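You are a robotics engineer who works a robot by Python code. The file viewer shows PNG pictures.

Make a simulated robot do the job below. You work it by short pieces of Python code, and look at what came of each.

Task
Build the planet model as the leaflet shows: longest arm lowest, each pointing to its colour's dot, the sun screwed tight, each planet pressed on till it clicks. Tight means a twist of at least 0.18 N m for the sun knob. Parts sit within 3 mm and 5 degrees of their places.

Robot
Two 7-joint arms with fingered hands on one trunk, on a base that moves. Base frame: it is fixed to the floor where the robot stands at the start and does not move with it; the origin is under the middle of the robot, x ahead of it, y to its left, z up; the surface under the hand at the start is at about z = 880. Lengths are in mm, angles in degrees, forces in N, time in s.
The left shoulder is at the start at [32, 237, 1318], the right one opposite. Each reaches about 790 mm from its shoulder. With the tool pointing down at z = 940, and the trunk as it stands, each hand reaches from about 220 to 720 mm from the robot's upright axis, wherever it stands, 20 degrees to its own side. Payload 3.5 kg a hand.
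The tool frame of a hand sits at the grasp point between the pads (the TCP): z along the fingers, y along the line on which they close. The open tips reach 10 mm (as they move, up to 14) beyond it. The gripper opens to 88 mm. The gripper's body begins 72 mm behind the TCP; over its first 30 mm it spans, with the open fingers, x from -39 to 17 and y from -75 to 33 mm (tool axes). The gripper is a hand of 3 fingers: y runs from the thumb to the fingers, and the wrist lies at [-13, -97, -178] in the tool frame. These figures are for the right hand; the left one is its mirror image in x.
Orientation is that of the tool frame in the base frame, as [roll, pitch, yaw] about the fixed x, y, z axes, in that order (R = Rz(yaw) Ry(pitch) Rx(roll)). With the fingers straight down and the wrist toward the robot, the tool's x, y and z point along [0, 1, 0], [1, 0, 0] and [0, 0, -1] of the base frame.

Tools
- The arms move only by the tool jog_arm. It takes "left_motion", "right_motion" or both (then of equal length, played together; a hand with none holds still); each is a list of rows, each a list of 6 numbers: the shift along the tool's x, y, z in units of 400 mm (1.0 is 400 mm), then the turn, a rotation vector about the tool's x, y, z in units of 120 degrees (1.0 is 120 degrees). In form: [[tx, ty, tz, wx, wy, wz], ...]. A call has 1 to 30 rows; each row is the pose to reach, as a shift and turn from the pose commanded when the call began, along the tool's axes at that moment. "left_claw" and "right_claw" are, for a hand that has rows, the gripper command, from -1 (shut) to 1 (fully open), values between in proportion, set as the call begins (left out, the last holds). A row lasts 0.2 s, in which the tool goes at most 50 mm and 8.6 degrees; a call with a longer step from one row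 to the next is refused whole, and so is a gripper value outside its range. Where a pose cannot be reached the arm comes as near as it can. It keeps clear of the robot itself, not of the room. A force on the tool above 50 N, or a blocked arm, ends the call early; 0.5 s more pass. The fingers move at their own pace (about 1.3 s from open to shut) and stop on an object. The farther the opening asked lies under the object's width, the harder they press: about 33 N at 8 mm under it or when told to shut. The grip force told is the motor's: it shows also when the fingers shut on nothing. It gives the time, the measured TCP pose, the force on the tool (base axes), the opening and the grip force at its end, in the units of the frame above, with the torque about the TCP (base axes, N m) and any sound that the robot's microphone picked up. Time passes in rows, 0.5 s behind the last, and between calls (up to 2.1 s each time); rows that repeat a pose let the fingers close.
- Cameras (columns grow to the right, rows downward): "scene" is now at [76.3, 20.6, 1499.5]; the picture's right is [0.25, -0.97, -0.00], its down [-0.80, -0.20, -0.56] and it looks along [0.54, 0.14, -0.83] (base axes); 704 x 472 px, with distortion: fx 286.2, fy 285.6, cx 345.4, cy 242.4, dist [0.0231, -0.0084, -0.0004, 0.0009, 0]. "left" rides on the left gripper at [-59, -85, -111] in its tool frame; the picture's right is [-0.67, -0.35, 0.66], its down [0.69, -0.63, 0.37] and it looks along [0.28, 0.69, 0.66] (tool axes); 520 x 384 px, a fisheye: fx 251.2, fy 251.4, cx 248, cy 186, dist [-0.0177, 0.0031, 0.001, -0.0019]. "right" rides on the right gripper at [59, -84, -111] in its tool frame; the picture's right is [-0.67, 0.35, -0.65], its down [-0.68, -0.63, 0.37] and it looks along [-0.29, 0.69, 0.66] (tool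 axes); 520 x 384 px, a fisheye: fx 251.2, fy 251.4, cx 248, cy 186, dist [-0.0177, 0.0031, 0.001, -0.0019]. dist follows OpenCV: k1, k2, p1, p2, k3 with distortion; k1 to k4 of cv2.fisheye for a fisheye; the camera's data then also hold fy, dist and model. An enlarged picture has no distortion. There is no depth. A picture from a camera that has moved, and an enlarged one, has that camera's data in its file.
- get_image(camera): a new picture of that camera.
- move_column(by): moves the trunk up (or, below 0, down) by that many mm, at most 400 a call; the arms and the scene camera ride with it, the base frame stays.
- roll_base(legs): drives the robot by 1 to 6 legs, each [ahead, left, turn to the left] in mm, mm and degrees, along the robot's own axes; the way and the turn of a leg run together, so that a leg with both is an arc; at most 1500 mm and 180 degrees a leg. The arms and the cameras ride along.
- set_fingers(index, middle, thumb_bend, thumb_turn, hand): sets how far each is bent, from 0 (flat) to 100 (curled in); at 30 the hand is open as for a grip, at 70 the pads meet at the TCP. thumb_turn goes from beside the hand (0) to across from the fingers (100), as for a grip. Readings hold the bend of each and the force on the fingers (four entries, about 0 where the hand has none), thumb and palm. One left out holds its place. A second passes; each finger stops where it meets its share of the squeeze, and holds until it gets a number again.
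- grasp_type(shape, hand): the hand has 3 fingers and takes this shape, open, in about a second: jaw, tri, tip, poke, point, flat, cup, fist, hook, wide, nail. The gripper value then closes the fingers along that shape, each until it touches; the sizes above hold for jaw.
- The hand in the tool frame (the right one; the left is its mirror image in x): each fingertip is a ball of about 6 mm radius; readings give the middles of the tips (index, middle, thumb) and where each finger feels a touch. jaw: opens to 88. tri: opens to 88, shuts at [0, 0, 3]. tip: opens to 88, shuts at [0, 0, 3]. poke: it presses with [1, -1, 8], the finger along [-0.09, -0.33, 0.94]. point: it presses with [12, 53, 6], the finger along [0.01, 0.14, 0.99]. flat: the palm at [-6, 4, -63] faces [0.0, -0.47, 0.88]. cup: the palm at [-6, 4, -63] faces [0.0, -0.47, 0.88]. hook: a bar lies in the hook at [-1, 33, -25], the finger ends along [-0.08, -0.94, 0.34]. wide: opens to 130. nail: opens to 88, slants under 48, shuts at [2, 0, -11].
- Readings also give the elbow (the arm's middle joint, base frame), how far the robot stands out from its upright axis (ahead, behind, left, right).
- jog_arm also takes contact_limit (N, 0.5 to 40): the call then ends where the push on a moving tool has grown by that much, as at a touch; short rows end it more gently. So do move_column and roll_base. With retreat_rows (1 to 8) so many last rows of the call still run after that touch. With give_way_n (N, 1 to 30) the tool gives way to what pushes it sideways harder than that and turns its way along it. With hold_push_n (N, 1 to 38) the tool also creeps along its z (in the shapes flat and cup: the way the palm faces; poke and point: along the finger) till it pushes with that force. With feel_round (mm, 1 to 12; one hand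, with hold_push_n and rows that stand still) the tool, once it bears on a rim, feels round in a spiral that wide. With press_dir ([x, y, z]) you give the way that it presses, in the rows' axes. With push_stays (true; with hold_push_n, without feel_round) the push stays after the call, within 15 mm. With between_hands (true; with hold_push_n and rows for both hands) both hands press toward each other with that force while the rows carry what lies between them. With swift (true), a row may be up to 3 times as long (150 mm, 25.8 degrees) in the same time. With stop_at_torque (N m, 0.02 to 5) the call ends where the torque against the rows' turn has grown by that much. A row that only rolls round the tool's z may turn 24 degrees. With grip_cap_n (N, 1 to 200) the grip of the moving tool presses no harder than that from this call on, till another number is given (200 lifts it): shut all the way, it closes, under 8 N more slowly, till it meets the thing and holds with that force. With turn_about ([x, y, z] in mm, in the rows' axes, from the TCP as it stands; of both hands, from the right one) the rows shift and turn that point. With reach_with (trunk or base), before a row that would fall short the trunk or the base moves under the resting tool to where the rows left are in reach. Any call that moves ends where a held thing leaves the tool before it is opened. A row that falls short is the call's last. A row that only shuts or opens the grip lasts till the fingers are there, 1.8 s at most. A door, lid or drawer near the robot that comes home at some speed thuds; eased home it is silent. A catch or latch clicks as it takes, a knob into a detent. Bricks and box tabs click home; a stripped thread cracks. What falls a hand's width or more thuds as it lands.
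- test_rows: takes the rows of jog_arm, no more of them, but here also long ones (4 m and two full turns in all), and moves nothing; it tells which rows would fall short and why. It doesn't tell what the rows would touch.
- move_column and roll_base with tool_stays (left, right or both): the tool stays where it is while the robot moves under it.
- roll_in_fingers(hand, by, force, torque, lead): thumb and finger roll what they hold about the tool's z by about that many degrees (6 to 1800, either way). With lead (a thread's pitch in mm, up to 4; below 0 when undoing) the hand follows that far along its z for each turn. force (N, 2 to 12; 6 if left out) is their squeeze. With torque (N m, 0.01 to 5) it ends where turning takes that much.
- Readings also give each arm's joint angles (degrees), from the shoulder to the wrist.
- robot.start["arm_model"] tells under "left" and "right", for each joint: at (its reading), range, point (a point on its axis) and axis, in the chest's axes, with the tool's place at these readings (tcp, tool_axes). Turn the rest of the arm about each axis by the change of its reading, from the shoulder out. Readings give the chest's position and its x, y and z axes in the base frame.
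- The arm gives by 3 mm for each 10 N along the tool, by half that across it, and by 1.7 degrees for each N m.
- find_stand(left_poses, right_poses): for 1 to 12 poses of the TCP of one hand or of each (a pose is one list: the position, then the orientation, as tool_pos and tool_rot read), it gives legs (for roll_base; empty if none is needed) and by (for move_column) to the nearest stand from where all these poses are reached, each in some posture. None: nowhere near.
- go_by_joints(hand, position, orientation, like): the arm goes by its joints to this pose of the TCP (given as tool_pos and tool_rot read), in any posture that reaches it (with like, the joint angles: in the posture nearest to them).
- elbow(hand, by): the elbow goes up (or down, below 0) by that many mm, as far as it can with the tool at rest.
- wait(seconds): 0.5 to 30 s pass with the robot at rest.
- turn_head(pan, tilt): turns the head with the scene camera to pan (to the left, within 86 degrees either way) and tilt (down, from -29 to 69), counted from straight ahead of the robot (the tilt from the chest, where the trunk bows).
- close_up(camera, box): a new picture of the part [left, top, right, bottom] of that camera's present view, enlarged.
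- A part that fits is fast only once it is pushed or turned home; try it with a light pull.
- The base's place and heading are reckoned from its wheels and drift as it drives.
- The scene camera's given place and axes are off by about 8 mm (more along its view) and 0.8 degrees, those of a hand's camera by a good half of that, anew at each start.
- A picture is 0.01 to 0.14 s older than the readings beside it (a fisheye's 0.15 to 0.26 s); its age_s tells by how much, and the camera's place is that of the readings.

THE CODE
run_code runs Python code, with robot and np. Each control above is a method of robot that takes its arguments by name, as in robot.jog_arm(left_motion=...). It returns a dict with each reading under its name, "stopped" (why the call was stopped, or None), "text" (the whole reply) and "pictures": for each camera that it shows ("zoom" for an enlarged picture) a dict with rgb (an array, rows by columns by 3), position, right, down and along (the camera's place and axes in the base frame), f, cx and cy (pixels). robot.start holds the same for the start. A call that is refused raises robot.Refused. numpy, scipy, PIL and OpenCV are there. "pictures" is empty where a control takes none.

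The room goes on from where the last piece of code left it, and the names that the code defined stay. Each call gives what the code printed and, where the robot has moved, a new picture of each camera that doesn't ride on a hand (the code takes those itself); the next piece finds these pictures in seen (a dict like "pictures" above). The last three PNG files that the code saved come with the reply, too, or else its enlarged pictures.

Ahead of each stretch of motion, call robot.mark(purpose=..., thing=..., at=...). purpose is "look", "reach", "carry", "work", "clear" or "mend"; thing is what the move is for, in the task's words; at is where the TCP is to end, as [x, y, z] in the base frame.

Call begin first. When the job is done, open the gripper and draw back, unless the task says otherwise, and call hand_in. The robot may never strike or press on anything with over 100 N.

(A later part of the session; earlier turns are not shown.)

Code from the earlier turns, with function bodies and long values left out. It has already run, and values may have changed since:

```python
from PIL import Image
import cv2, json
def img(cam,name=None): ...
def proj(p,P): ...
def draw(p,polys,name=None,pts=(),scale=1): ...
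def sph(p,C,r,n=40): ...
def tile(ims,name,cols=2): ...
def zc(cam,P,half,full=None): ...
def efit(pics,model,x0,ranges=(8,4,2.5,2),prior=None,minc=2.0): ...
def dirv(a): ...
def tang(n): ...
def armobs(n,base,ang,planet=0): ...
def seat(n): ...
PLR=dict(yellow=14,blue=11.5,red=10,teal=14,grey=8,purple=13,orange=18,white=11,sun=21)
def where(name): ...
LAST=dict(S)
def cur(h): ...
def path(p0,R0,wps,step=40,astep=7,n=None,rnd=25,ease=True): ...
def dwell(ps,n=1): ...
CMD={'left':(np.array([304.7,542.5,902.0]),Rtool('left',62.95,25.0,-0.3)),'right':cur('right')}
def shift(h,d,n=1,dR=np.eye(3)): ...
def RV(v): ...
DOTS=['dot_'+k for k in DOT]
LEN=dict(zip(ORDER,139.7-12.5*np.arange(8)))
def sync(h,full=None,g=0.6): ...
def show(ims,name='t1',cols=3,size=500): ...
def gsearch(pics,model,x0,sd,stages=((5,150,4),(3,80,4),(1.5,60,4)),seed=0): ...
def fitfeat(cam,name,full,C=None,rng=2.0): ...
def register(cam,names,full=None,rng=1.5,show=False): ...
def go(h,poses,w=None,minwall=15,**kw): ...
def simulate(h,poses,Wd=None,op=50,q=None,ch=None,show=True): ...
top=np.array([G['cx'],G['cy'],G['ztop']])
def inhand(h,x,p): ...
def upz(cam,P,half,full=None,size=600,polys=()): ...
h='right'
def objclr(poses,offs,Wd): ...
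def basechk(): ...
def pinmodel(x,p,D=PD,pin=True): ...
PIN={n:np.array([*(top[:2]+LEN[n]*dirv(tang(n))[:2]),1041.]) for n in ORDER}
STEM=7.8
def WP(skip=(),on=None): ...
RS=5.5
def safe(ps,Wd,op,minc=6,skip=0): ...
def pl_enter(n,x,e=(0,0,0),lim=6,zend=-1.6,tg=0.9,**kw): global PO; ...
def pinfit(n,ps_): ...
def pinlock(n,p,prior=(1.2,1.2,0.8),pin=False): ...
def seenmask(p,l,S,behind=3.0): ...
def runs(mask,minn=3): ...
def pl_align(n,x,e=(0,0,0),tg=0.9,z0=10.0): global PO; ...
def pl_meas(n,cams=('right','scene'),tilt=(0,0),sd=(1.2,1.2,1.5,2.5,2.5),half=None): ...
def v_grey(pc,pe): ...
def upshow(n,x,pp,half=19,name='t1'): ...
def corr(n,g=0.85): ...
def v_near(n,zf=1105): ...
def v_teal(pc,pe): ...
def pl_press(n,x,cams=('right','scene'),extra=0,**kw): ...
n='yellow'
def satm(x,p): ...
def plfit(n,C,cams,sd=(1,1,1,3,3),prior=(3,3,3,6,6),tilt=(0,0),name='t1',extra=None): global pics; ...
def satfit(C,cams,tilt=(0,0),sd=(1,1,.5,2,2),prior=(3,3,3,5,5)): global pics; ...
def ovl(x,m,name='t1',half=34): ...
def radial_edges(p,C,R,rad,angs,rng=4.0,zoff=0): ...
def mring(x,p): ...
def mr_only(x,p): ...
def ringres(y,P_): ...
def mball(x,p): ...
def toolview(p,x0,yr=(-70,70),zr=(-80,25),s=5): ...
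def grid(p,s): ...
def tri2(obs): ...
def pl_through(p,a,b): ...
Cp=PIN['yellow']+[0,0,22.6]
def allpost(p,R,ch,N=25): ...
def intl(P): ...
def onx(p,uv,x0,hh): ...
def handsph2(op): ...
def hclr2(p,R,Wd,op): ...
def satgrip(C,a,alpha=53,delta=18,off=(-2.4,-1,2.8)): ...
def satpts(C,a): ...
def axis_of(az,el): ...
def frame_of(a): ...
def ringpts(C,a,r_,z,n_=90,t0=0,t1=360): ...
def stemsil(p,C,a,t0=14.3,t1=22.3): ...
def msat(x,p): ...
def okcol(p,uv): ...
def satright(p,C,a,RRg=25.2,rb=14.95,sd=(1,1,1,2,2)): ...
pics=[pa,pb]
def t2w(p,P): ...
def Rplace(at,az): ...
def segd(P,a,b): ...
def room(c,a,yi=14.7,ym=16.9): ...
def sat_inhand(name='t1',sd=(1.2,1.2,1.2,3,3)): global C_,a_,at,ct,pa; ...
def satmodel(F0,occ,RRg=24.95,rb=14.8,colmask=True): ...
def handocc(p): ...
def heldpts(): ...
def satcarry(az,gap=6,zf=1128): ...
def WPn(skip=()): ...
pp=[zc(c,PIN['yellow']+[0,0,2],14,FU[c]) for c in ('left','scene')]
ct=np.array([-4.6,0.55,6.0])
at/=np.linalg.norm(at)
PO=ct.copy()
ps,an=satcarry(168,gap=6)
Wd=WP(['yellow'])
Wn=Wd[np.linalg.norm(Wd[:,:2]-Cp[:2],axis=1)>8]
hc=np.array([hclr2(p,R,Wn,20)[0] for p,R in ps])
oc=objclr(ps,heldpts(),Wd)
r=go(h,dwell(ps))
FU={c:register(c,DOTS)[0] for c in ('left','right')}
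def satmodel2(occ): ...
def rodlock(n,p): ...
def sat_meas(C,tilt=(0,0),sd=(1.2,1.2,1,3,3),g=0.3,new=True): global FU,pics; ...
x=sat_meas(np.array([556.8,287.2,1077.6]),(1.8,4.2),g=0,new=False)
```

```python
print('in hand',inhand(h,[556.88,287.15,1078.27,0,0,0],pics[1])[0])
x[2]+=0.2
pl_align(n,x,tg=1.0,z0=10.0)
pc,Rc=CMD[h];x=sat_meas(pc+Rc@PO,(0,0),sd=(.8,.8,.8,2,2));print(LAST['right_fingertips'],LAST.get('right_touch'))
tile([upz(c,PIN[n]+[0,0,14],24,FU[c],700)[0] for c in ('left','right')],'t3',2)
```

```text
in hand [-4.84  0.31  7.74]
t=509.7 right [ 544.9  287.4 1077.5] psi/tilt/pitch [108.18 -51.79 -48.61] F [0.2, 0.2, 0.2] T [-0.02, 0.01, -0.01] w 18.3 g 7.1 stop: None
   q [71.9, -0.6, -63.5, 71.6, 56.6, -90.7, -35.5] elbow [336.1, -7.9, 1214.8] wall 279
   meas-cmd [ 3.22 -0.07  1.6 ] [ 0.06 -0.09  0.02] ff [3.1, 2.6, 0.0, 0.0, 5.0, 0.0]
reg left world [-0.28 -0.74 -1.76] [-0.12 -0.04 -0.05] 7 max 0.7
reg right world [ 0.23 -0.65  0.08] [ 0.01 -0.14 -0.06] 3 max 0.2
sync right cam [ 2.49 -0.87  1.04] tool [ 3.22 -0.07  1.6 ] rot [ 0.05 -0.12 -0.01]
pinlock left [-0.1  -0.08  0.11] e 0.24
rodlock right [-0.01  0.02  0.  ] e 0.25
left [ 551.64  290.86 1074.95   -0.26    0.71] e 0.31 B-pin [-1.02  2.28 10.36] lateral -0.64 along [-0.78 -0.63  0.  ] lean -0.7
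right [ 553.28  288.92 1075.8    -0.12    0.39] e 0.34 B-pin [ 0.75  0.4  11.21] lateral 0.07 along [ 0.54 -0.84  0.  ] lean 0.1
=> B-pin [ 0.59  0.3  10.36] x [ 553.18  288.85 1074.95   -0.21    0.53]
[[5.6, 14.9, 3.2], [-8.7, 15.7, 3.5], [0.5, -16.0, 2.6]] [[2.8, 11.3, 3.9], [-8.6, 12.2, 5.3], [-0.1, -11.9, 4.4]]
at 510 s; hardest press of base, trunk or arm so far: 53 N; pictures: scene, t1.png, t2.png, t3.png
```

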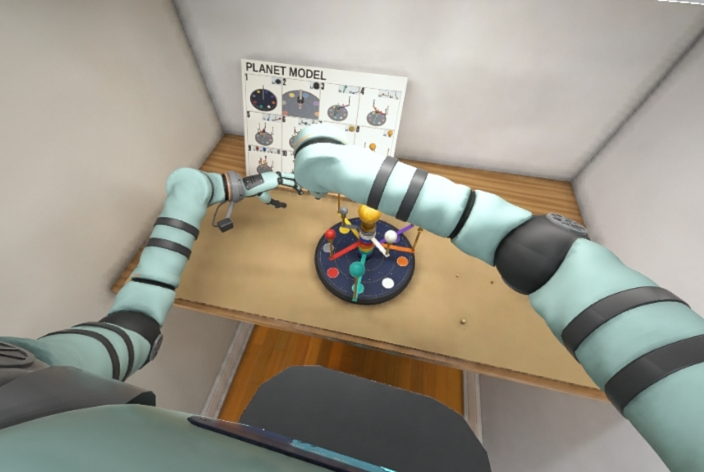

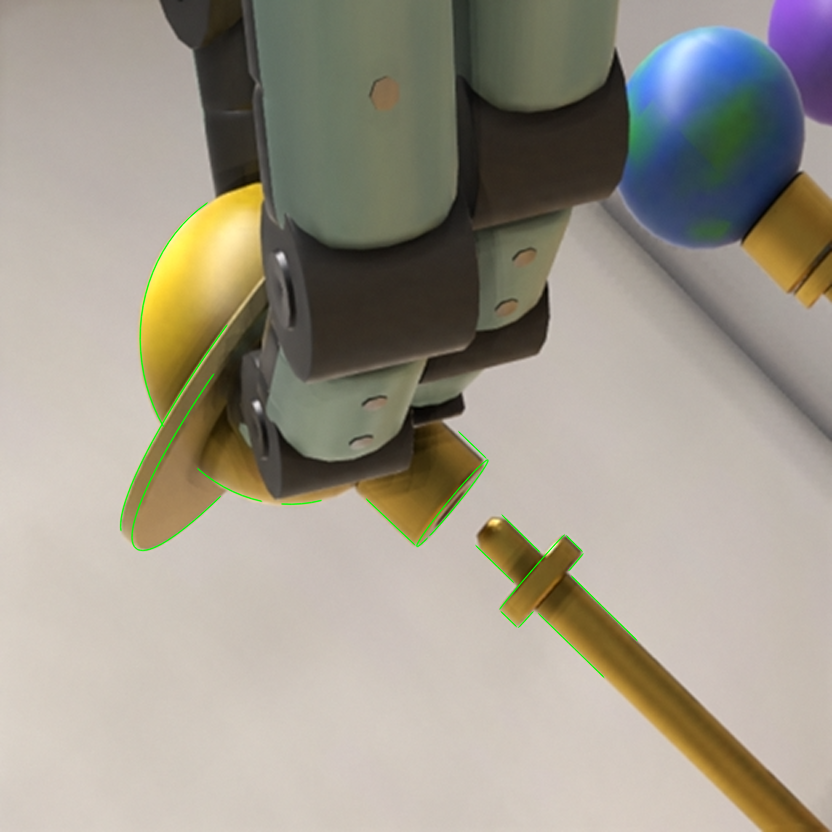

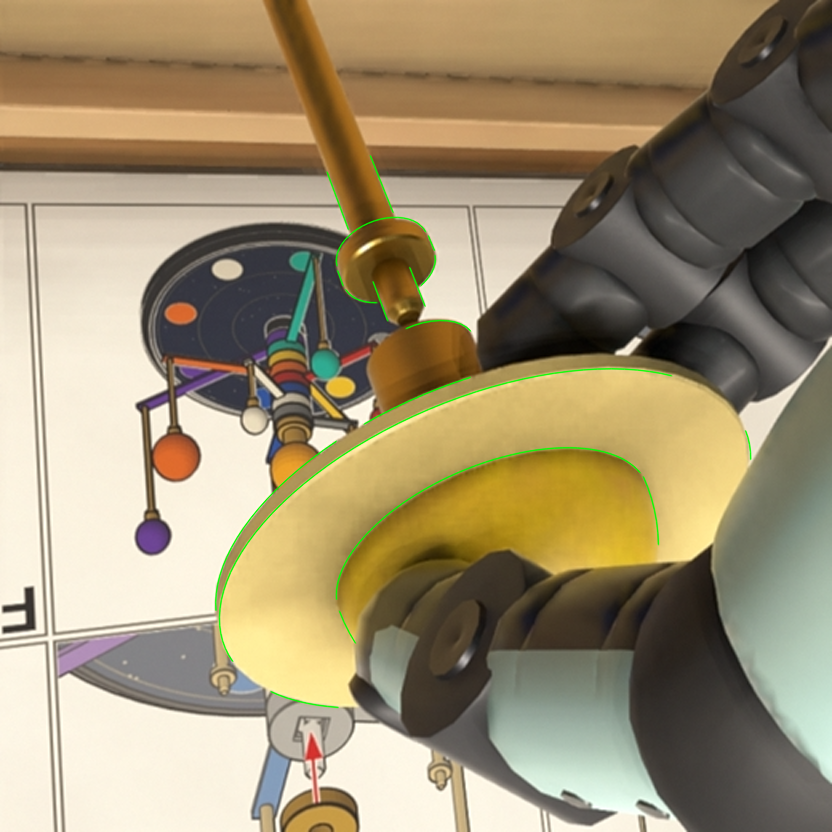

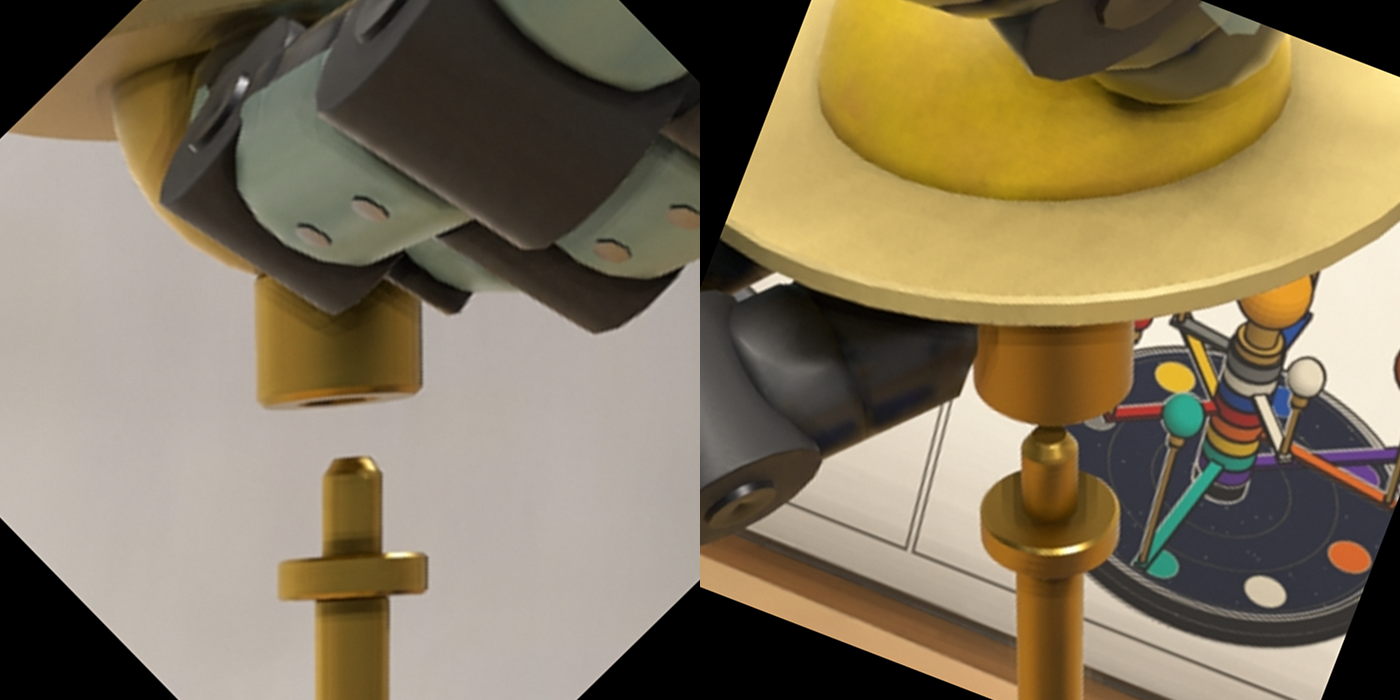

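```python
x[0]+=0.15
robot.mark(purpose='work',thing='yellow planet',at=[float(v) for v in (CMD[h][0]-[0,0,11]).round()])
r=pl_enter(n,x,tg=0.5,zend=-2.5,lim=7);print(r['snap'],r['right_fingertips'],r.get('right_touch'))
FU={c:register(c,DOTS)[0] for c in ('left','right')}
tile([upz(c,PIN[n]+[0,0,14],30,FU[c],700)[0] for c in ('left','right')],'t3',2)
```

```text
clr 3.3
t=512.0 right [ 540.4  286.7 1064. ] psi/tilt/pitch [108.16 -51.88 -48.67] F [0.6, 0.7, 0.4] T [0.02, 0.02, -0.03] w 18.6 g 7.0 stop: None
   q [70.6, -0.8, -64.7, 71.6, 55.1, -89.4, -35.2] elbow [331.0, -10.9, 1208.9] wall 276
   meas-cmd [-1.27 -0.27  0.62] [-0.1   0.13  0.07] ff [2.3, 2.7, 0.0, 0.0, 5.0, 0.0]
now at -2.5
False [[5.0, 12.5, 3.7], [-8.7, 15.7, 3.5], [-0.5, -16.5, 1.2]] [[2.8, 10.1, 5.7], [-9.6, 12.6, 7.5], [-0.6, -12.7, 3.3]]
reg left world [ 0.22 -0.68 -1.96] [-0.12 -0.02 -0.06] 6 max 0.6
reg right world [ 1.81 -0.54 -2.53] [-0.05 -0.13 -0.26] 2 max 1.9
at 512 s; hardest press of base, trunk or arm so far: 53 N; pictures: scene, t3.png
```

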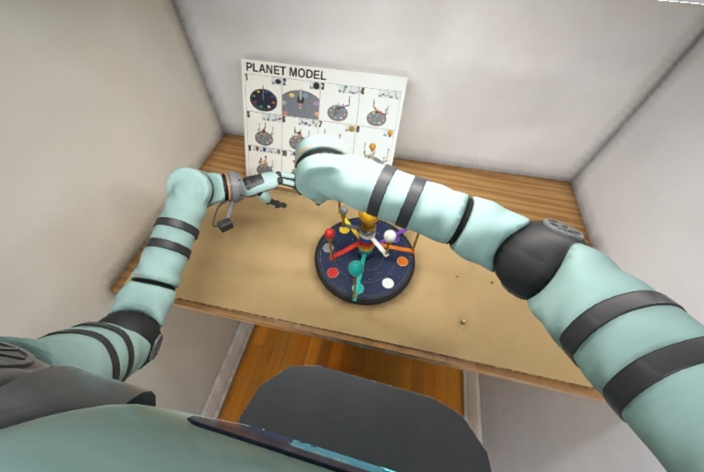

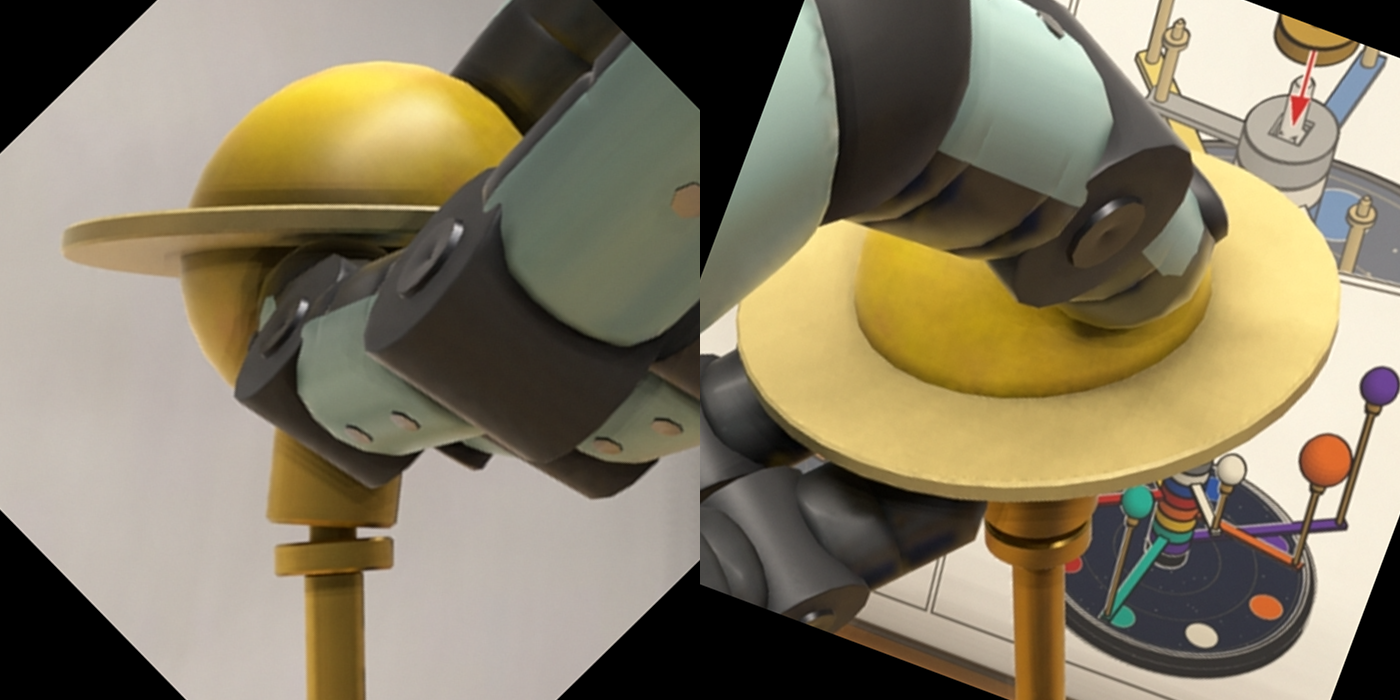

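```python
print(LAST['text'][LAST['text'].find('right_tool_pos'):][:900])
x=sat_meas(PIN[n]+[-1,-1,23.9],(2,-3),sd=(1,1,.7,3,3),g=0.5,new=True)
pc,Rc=CMD[h];print('in tool by record',Rc.T@(x[:3]-pc),Rc.T@RV([x[3],x[4],0])[:,2],'by cam',inhand(h,[*x[:3],0,0,0],pics[1])[0])
```

```text
right_tool_pos: [540.4, 286.7, 1064.0]
right_tool_rot: [-118.5, 31.3, -118.1]
right_force: [0.6, 0.7, 0.4]
right_torque: [0.02, 0.02, -0.03]
right_gripper_width: 18.6
right_finger_force: 7.0
right_shape: jaw
right_bend: [63.0, 61.0, 61.0, 100.0]
right_finger forces: [2.3, 2.7, 0.0, 0.0, 5.0, 0.0]
right_fingertips: [[5.0, 12.5, 3.7], [-8.7, 15.7, 3.5], [-0.5, -16.5, 1.2]]
right_touch: [[2.8, 10.1, 5.7], [-9.6, 12.6, 7.5], [-0.6, -12.7, 3.3]]
right_joint angles: [70.6, -0.8, -64.7, 71.6, 55.1, -89.4, -35.2]
right_elbow: [331.0, -10.9, 1208.9]
right joints allow a turn about the tool's z of: [100.0, -40.0]
trunk travel left (down, up): [-384.0, 70.0]
robot x, y, heading: [29.8, 135.1, 0.1]
stands out: [540.0, 255.0, 462.0, 310.0]
chest position: [10.0, 139.4, 1311.1]
chest axes: [[0.9999, -0.0002, -0.0163], [0.0002, 1.0, -0.0016], [0.0163, 0.0016, 0.9999]]
head pan, tilt: [14.2, 54.9]
harde
reg left world [ 0.21 -0.67 -1.95] [-0.12 -0.02 -0.05] 6 max 0.6
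reg right world [ 1.81 -0.55 -2.51] [-0.05 -0.13 -0.26] 2 max 1.8
sync right cam [ 0.34 -0.44 -2.01] tool [-1.27 -0.27  0.62] rot [-0.13  0.02  0.11]
pinlock left [ 1.04  0.83 -0.19] e 0.31
rodlock right [-0.57  0.91  0.  ] e 0.16
left [ 548.6   289.46 1063.95    2.25   -6.12] e 0.27 B-pin [-1.38  1.87 -0.5 ] lateral -0.11 along [-0.77 -0.63  0.  ] lean 6.1
right [ 551.85  288.83 1061.6     2.47   -5.57] e 0.40 B-pin [ 1.66  1.33 -2.87] lateral -0.22 along [ 0.54 -0.84  0.  ] lean -0.9
=> B-pin [-0.05  0.23 -0.5 ] x [ 550.1   287.71 1063.97    2.54   -5.68]
in tool by record [-4.67 -1.94  7.11] [-0.44 -0.75 -0.48] by cam [-5.76 -2.03  5.24]
at 512 s; hardest press of base, trunk or arm so far: 53 N; pictures: t1.png, t2.png
```

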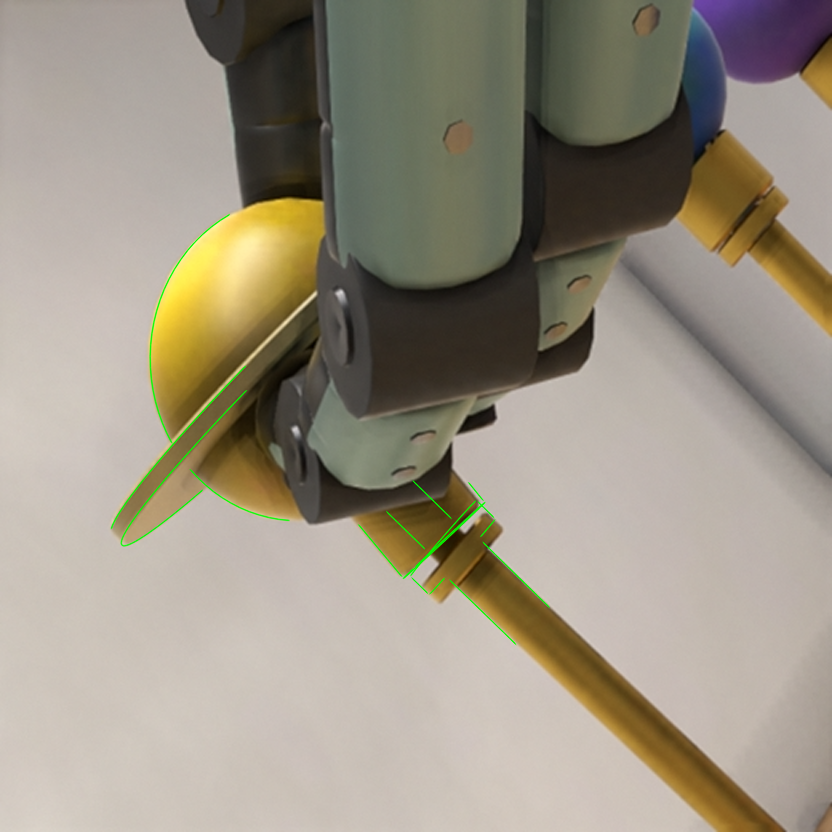

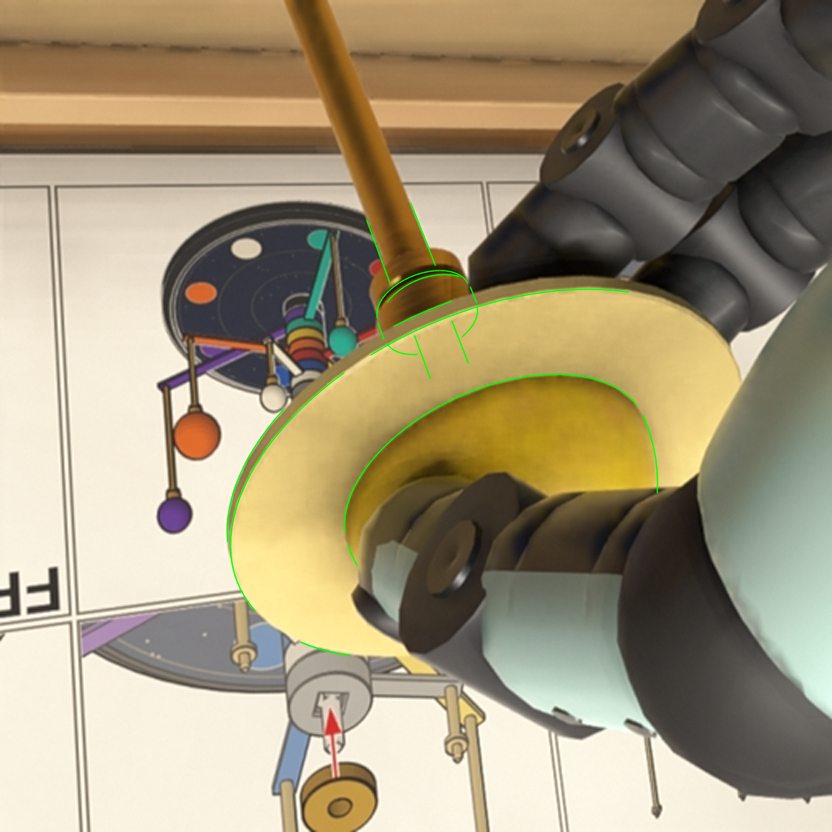

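```python
robot.mark(purpose='work',thing='yellow planet',at=[float(v) for v in (CMD[h][0]+[2.4,0.6,0.8]).round()])
r=go(h,dwell(shift(h,[2.4,0.6,0.8],2),2),contact_limit=5);print(r['right_fingertips'],r.get('right_touch'),r.get('right_mean force'))
x=sat_meas(PIN[n]+[0,0,23.5],(0,0),sd=(1,1,.7,3,3),g=0.5,new=True)
tile([upz(c,PIN[n]+[0,0,14],30,FU[c],700)[0] for c in ('left','right')],'t3',2)
```

```text
t=513.0 right [ 543.2  286.  1062.9] psi/tilt/pitch [108.3  -51.7  -48.55] F [-1.2, -0.6, 1.5] T [-0.02, 0.02, 0.02] w 17.2 g 6.4 stop: None
   q [70.9, -0.9, -64.6, 70.8, 55.2, -89.0, -35.7] elbow [332.9, -11.1, 1209.4] wall 276
   meas-cmd [-0.68 -1.39 -0.86] [0.05 0.27 0.02] ff [2.7, 2.7, 0.0, 0.0, 5.4, 0.0]
[[4.1, 13.4, 2.5], [-10.5, 15.2, 2.9], [-0.8, -15.9, 2.0]] [[1.7, 9.7, 5.5], [-8.6, 12.5, 7.1], [-0.6, -11.5, 4.6]] [-0.82, -0.82, 0.77]
reg left world [-0.38 -0.82 -1.81] [-0.1  -0.05 -0.04] 7 max 1.1
reg right world [ 1.38 -1.96 -0.47] [-0.1  -0.38 -0.25] 1 max 0.4
sync right cam [-0.65 -0.83  0.22] tool [-0.68 -1.39 -0.86] rot [-0.16  0.16 -0.05]
pinlock left [ 1.33  1.05 -0.78] e 0.20
rodlock right [ 0.5 -0.8 -0. ] e 0.24
left [ 551.06  289.32 1064.46    0.49   -1.26] e 0.25 B-pin [-0.82  1.04 -0.13] lateral -0.03 along [-0.77 -0.64  0.  ] lean 1.3
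right [ 553.26  289.63 1064.3     0.7    -1.92] e 0.30 B-pin [ 1.63  1.43 -0.28] lateral -0.35 along [ 0.53 -0.85  0.  ] lean -0.4
=> B-pin [-0.2   0.29 -0.13] x [ 551.53  288.55 1064.45    0.53   -1.64]
at 513 s; hardest press of base, trunk or arm so far: 53 N; pictures: scene, t1.png, t2.png, t3.png
```

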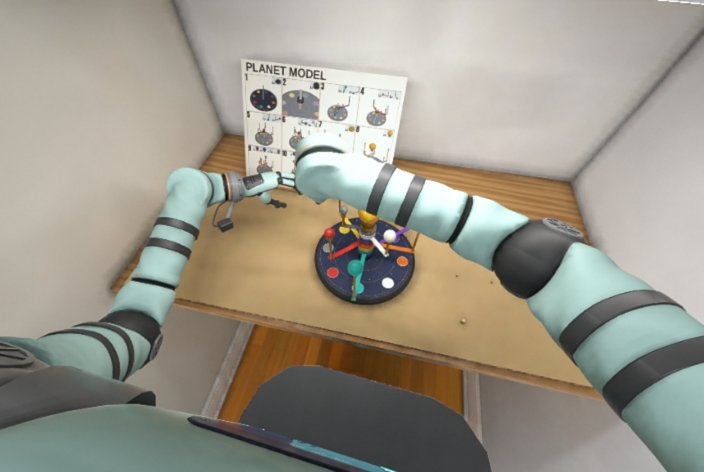

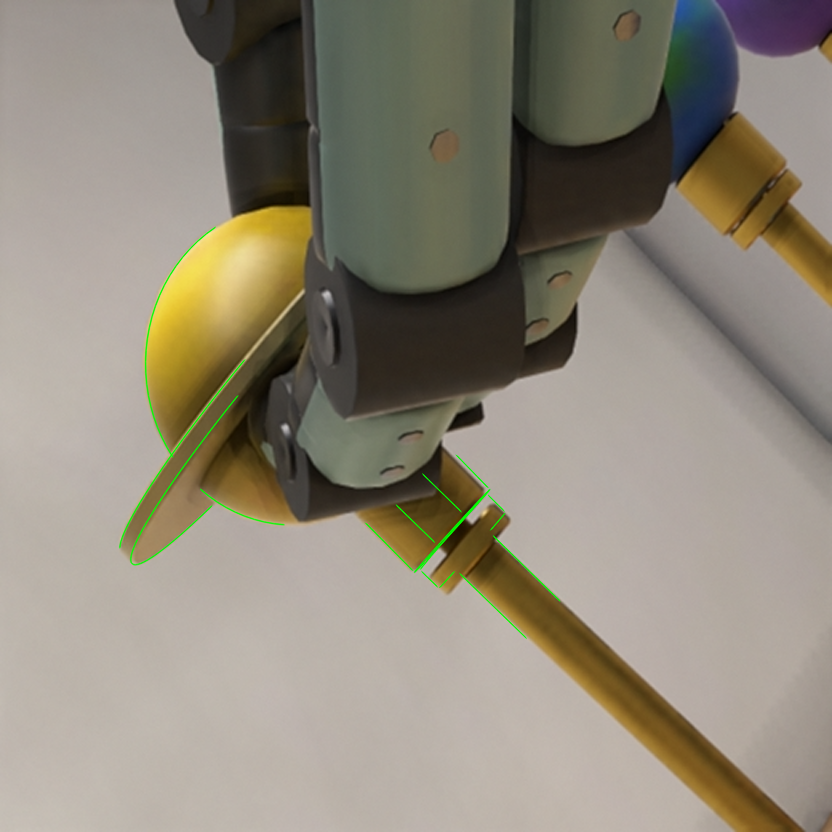

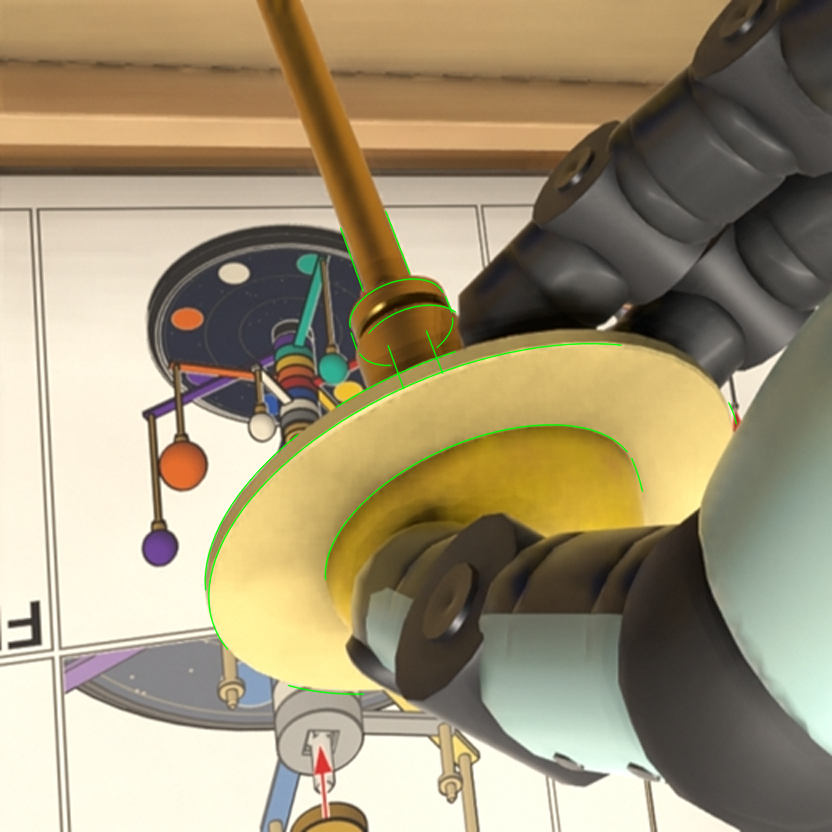

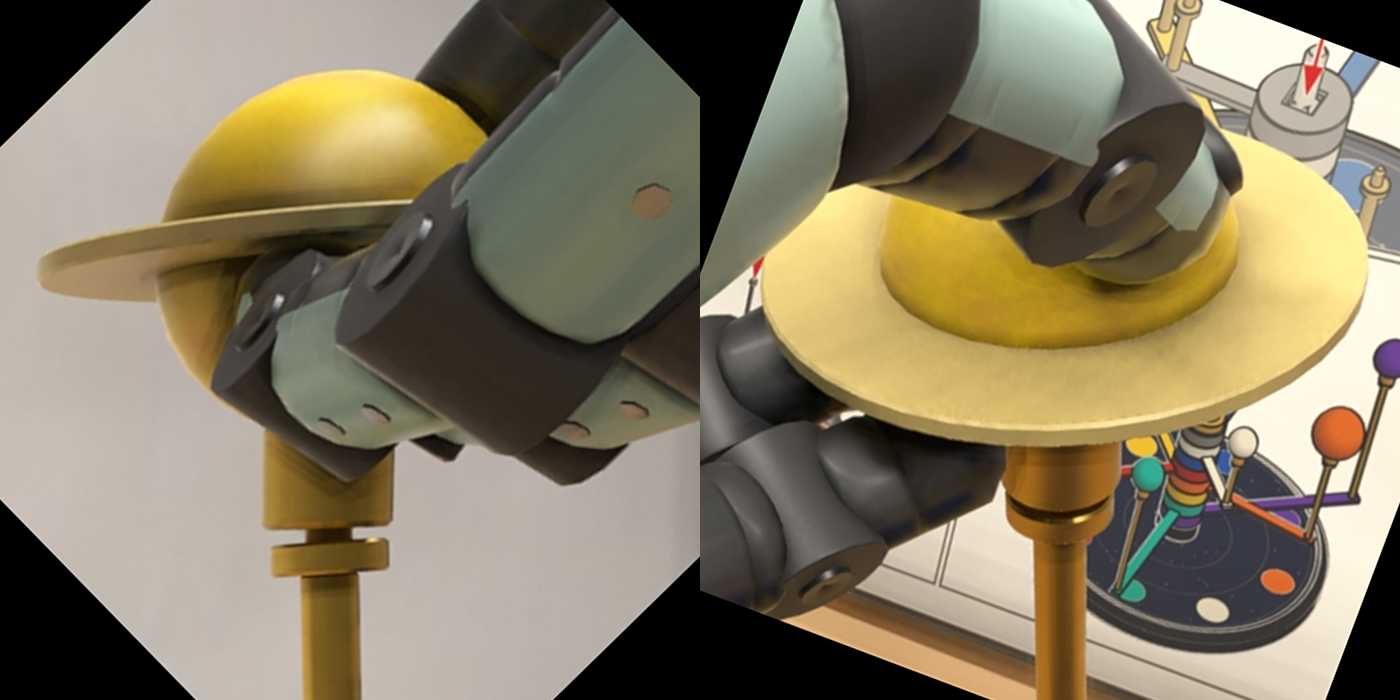

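```python
pc,Rc=CMD[h];Cn=PIN[n]+[0.3,0.3,23.6];TH=np.array([0,-32.0,1.9])
ph=Cn+[0,0,28]-Rc@TH;print(ph-pc,'thumb after opening',pc+Rc@TH-Cn)
ps=[(pc,Rc)]+path(pc,Rc,[(pc+(ph-pc)*[0.5,0.5,1.0]+[0,0,0.5],Rc),(ph,Rc)],step=10,rnd=8)
SP=satpts(Cn,[0,0,1.]);Wd=WP(['yellow']);Wn=Wd[np.linalg.norm(Wd[:,:2]-Cp[:2],axis=1)>8]
print([round(float(hclr2(p,R,SP,50)[0]),1) for p,R in ps],[hclr2(p,R,Wn,50) for p,R in [ps[-1],(ph-[0,0,13],Rc)]],hclr2(ph-[0,0,13],Rc,SP[1:],50))
q,o=simulate(h,ps+[(ph-[0,0,13],Rc)],Wn,op=50)
robot.mark(purpose='work',thing='yellow planet',at=[float(v) for v in (ph-[0,0,10]).round()])
r=go(h,dwell(ps),w=50,grip_cap_n=200);print(r['right_fingertips'])
x=sat_meas(PIN[n]+[0,0,23.5],(0,0),sd=(1,1,.7,3,3),g=0.5,new=True)
tile([upz(c,PIN[n]+[0,0,26],36,FU[c],700)[0] for c in ('left','right')],'t3',2)
```

```text
[ 0.89 22.36  6.69] thumb after opening [ -0.89 -22.36  21.31]
[8.2, 7.3, 7.1, 5.7, 5.1] [(np.float64(35.75329325786357), array([-10.,  35., -14.,   8.]), array([ 543.,  385., 1028.,    9.])), (np.float64(30.43827192849031), array([-10.,  35., -14.,   8.]), array([ 543.,  385., 1028.,    9.]))] (np.float64(14.124704585973056), array([  0., -32.,   3.,   7.]), array([ 571.,  290., 1066.,    1.]))
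sim right 6 rows err 0.1 margin 17 elbowwall 281 clr 28 q [ 74.  -6. -66.  62.  54. -84. -37.] elbow [ 324.   19. 1218.]
t=515.4 right [ 543.3  308.7 1071.8] psi/tilt/pitch [108.08 -51.79 -48.61] F [0.1, 0.9, -0.1] T [0.0, 0.01, 0.01] w 49.7 g 0.0 stop: None
   q [78.3, -3.2, -70.4, 64.5, 60.2, -83.6, -33.6] elbow [331.3, 14.0, 1241.0] wall 301
   meas-cmd [-1.14 -0.51  1.48] [ 0.09  0.12 -0.11] ff [0.1, 0.0, 0.0, 0.1, 0.0, 0.1]
[[5.3, 30.9, 3.0], [-9.2, 30.9, 2.7], [0.4, -32.0, 3.4]]
reg left world [-0.22 -0.88 -1.59] [-0.12 -0.02 -0.  ] 6 max 0.6
reg right FAILED
sync right cam [-1.32  1.22 -0.38] tool [-1.14 -0.51  1.48] rot [ 0.1   0.13 -0.04]
pinlock left [ 0.86  0.68 -0.39] e 0.10
rodlock right [ 0.14 -0.34 -0.  ] e 0.25
left [ 546.12  284.64 1061.24   14.32  -16.02] e 0.48 B-pin [-0.1   1.69 -1.78] lateral -0.99 along [-0.77 -0.63  0.  ] lean 21.0
right [ 552.2   293.78 1063.84   -0.3     0.48] e 0.30 B-pin [-0.37  5.19 -0.75] lateral -4.92 along [ 0.39 -0.92  0.  ] lean -0.1
=> B-pin [-2.3   4.38 -1.78] x [ 546.2   291.25 1062.42    4.06   -9.87]
at 515 s; hardest press of base, trunk or arm so far: 53 N; pictures: scene, t1.png, t2.png, t3.png
```

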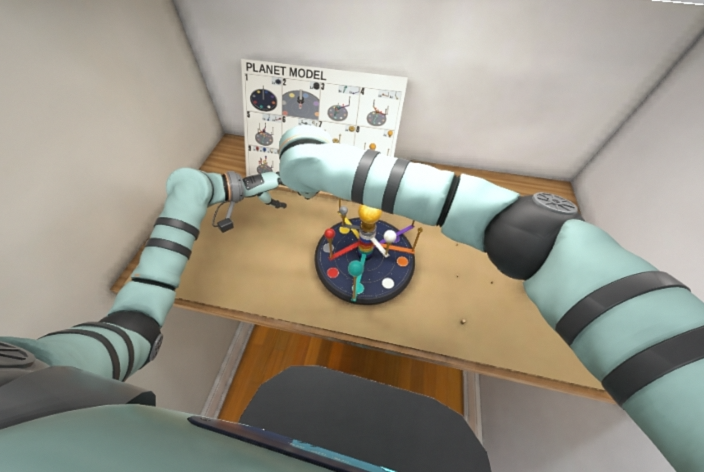

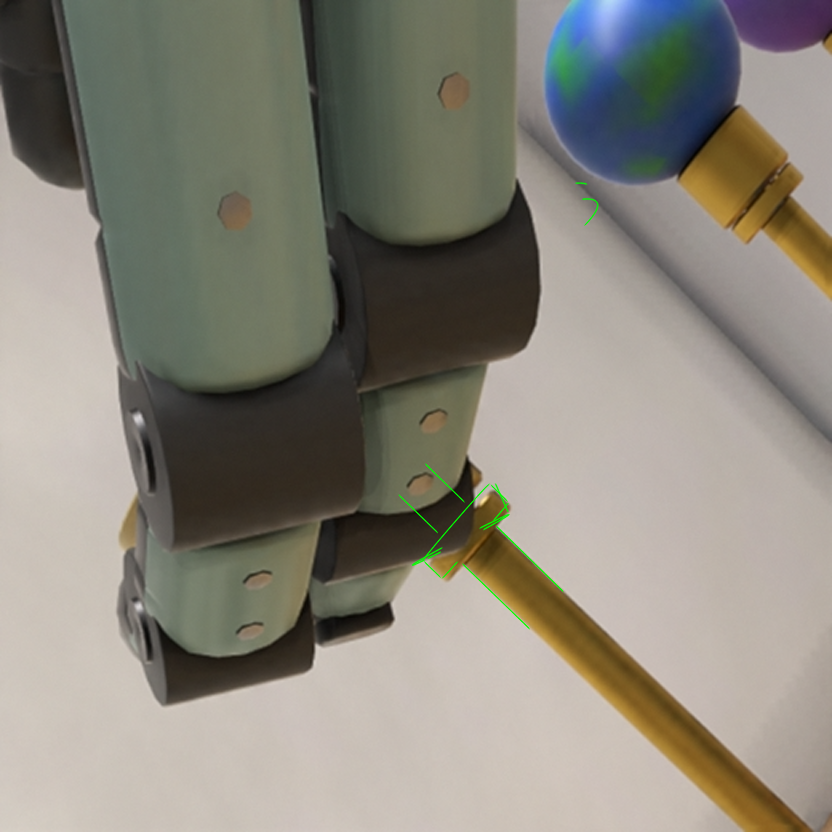

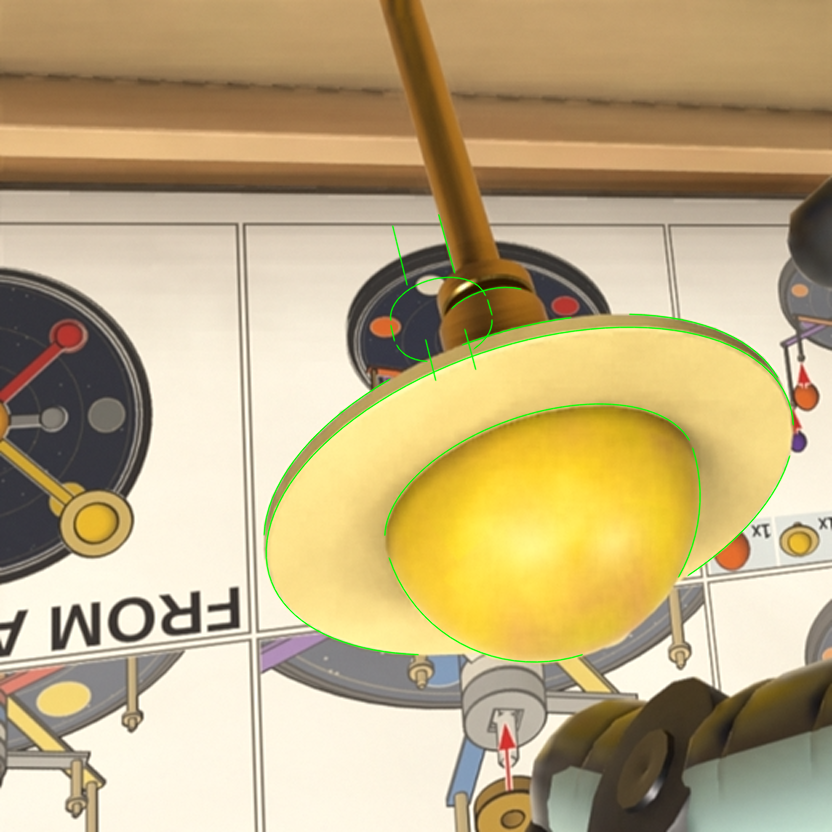

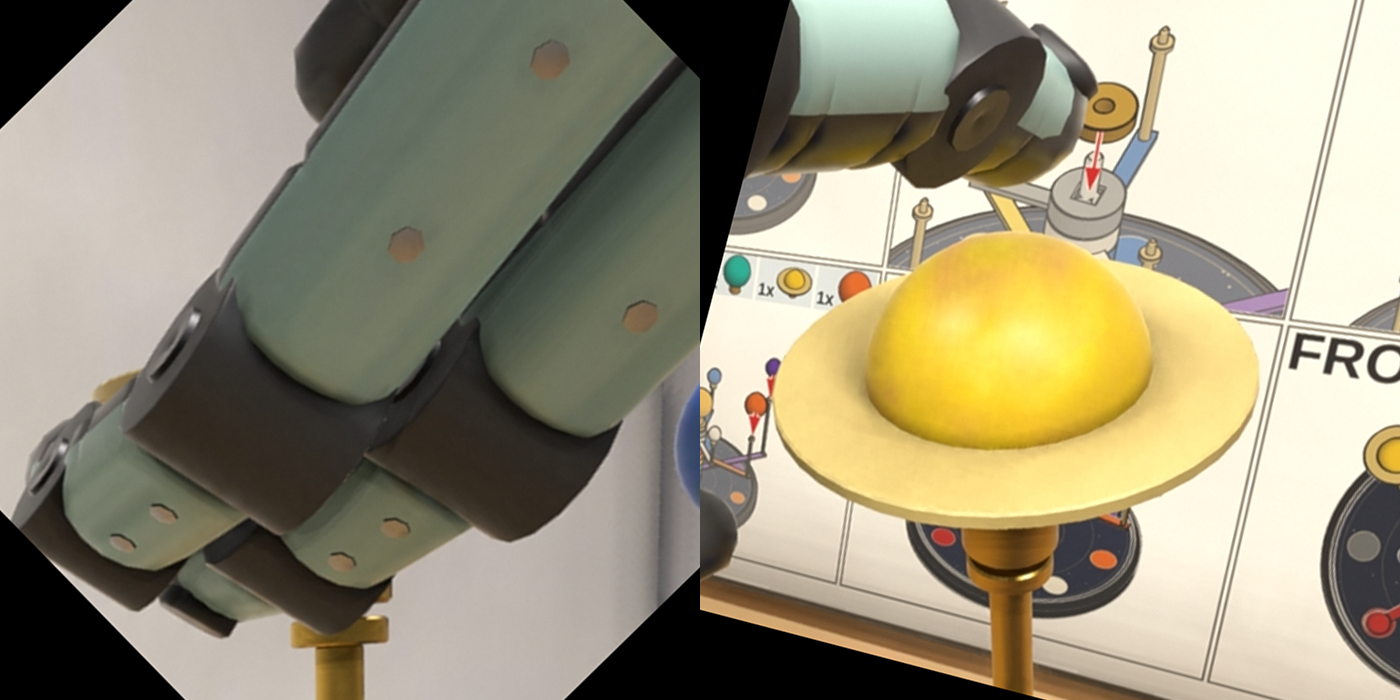

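```python
pr=pics[1];ctop=inhand(h,[552.2,293.78,1063.84,0,0,0],pr)[0];pc,Rc=CMD[h];TH=np.array(LAST['right_fingertips'][2])
print('ball in tool',ctop,'thumb - ball (world)',Rc@(TH-ctop),'by record',pc+Rc@TH-np.array([553.3,289.2,1064.6]),'by reading',cur(h)[0]+cur(h)[1]@TH-np.array([553.3,289.2,1064.6]))
f2=img('right');print(f2.get('age_s'),f2['position'],FU['right']['position'])
p2=zc('right',np.array([552.2,293.78,1063.84]),40,f2)
Cw=t2w(p2,ctop);print(Cw)
Image.fromarray(draw(p2,[sph(p2,Cw,14.8,72),ringpts(Cw,np.array([0,0,1.]),24.95,0.75),sph(p2,t2w(p2,TH),6.0,40)],scale=1.5)).save('t1.png')
Image.fromarray(cv2.resize(f2['rgb'],None,fx=1.6,fy=1.6,interpolation=cv2.INTER_CUBIC)).save('t2.png')
basechk()
```

```text
ball in tool [12.3  -8.13 14.16] thumb - ball (world) [ 0.12 -3.91 28.49] by record [-0.04 -0.82 28.38] by reading [-0.57 -1.59 29.61]
0.22 [ 438.   234.4 1147.5] [ 438.   234.4 1147.5]
[ 552.34  293.44 1063.84]
base moved 0.21 0.48 mm, turned 0.02 deg (6 dots)
at 515 s; hardest press of base, trunk or arm so far: 53 N; pictures: t1.png, t2.png
```

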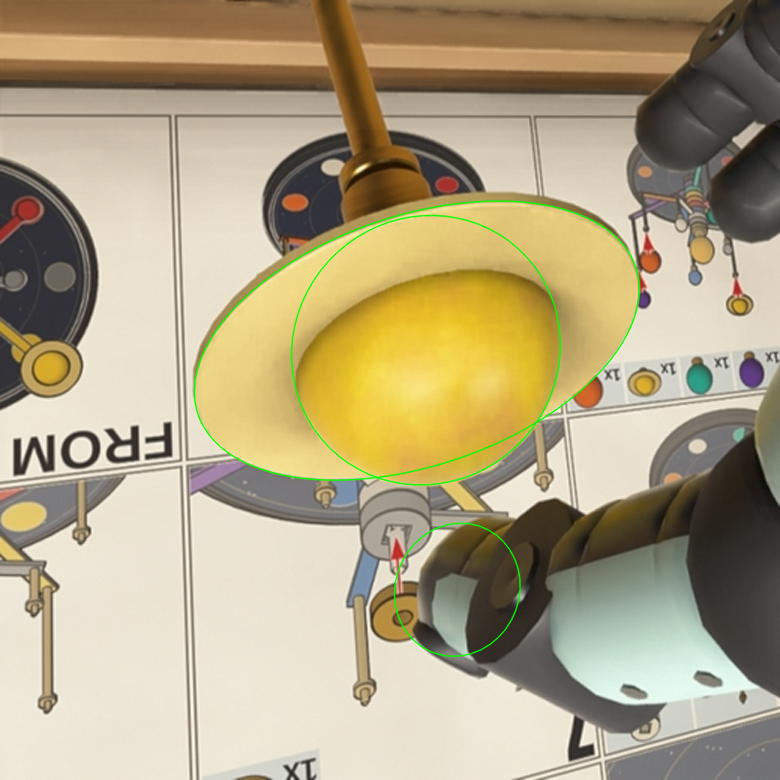

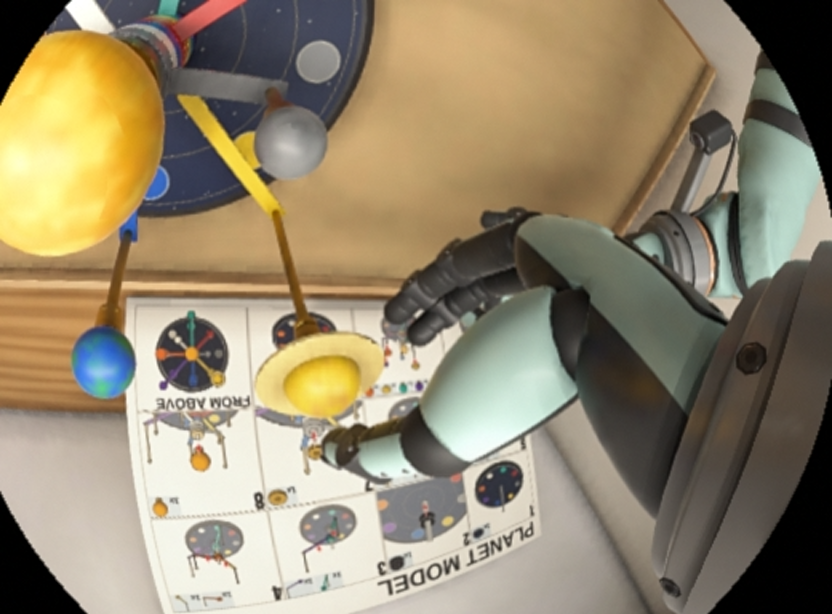

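```python
ims=[]
for nm in ('blue','grey'):
    Cb=PIN[nm]+[0,0,STEM+PLR[nm]];p=zc('right',Cb,22,f2);mm=lambda x,p:[sph(p,np.array(x),PLR[nm],60)]
    xx,s_=gsearch([p],mm,Cb,(1.5,1.5,0.1));xx,e=efit([p],mm,xx,ranges=(3,2),prior=(5,5,0.1));print(nm,xx-Cb,e);ims.append(draw(p,mm(Cb,p)))
p=zc('right',where('dot_grey'),26,f2);ims.append(draw(p,[],pts=[where('dot_grey')]));show(ims,'t1',3,450)
print(fitfeat('right','dot_grey',f2,rng=4)['x'],where('dot_grey'))
sc=register('scene',DOTS)[0];lf=register('left',DOTS)[0]
Wy=np.array(armobs('yellow',seat('yellow'),tang('yellow')));print(Wy[:, :3].round()[[0,-1]])
T_=top[:2]+LEN['yellow']*dirv(tang('yellow'))[:2]
zz=seat('yellow');print(zz,T_,tang('yellow'))
ims=[]
for c,f in (('scene',sc),('left',lf)):
    p=zc(c,np.array([*T_,965.]),30,f);ims.append(draw(p,[np.array([[*T_,950.],[*T_,1000.]])]))
show(ims,'t2',2,600)
```

```text
blue [ 4.32  4.98 -0.17] 0.17957017750806403
grey [ 1.07  0.4  -0.25] 0.40195011500825745
[-3.66 -0.35 14.49] [470.64 293.87 911.86]
reg scene world [-0.06 -0.15 -0.03] [-0.01  0.02  0.01] 6 max 0.2
reg left world [-0.22 -0.88 -1.56] [-0.13 -0.02  0.  ] 6 max 0.6
[[552. 289. 950.]
 [552. 289. 952.]]
[474.26 204.85 949.86] [552.   289.19] 47.3303190115705
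at 515 s; hardest press of base, trunk or arm so far: 53 N; pictures: t1.png, t2.png
```

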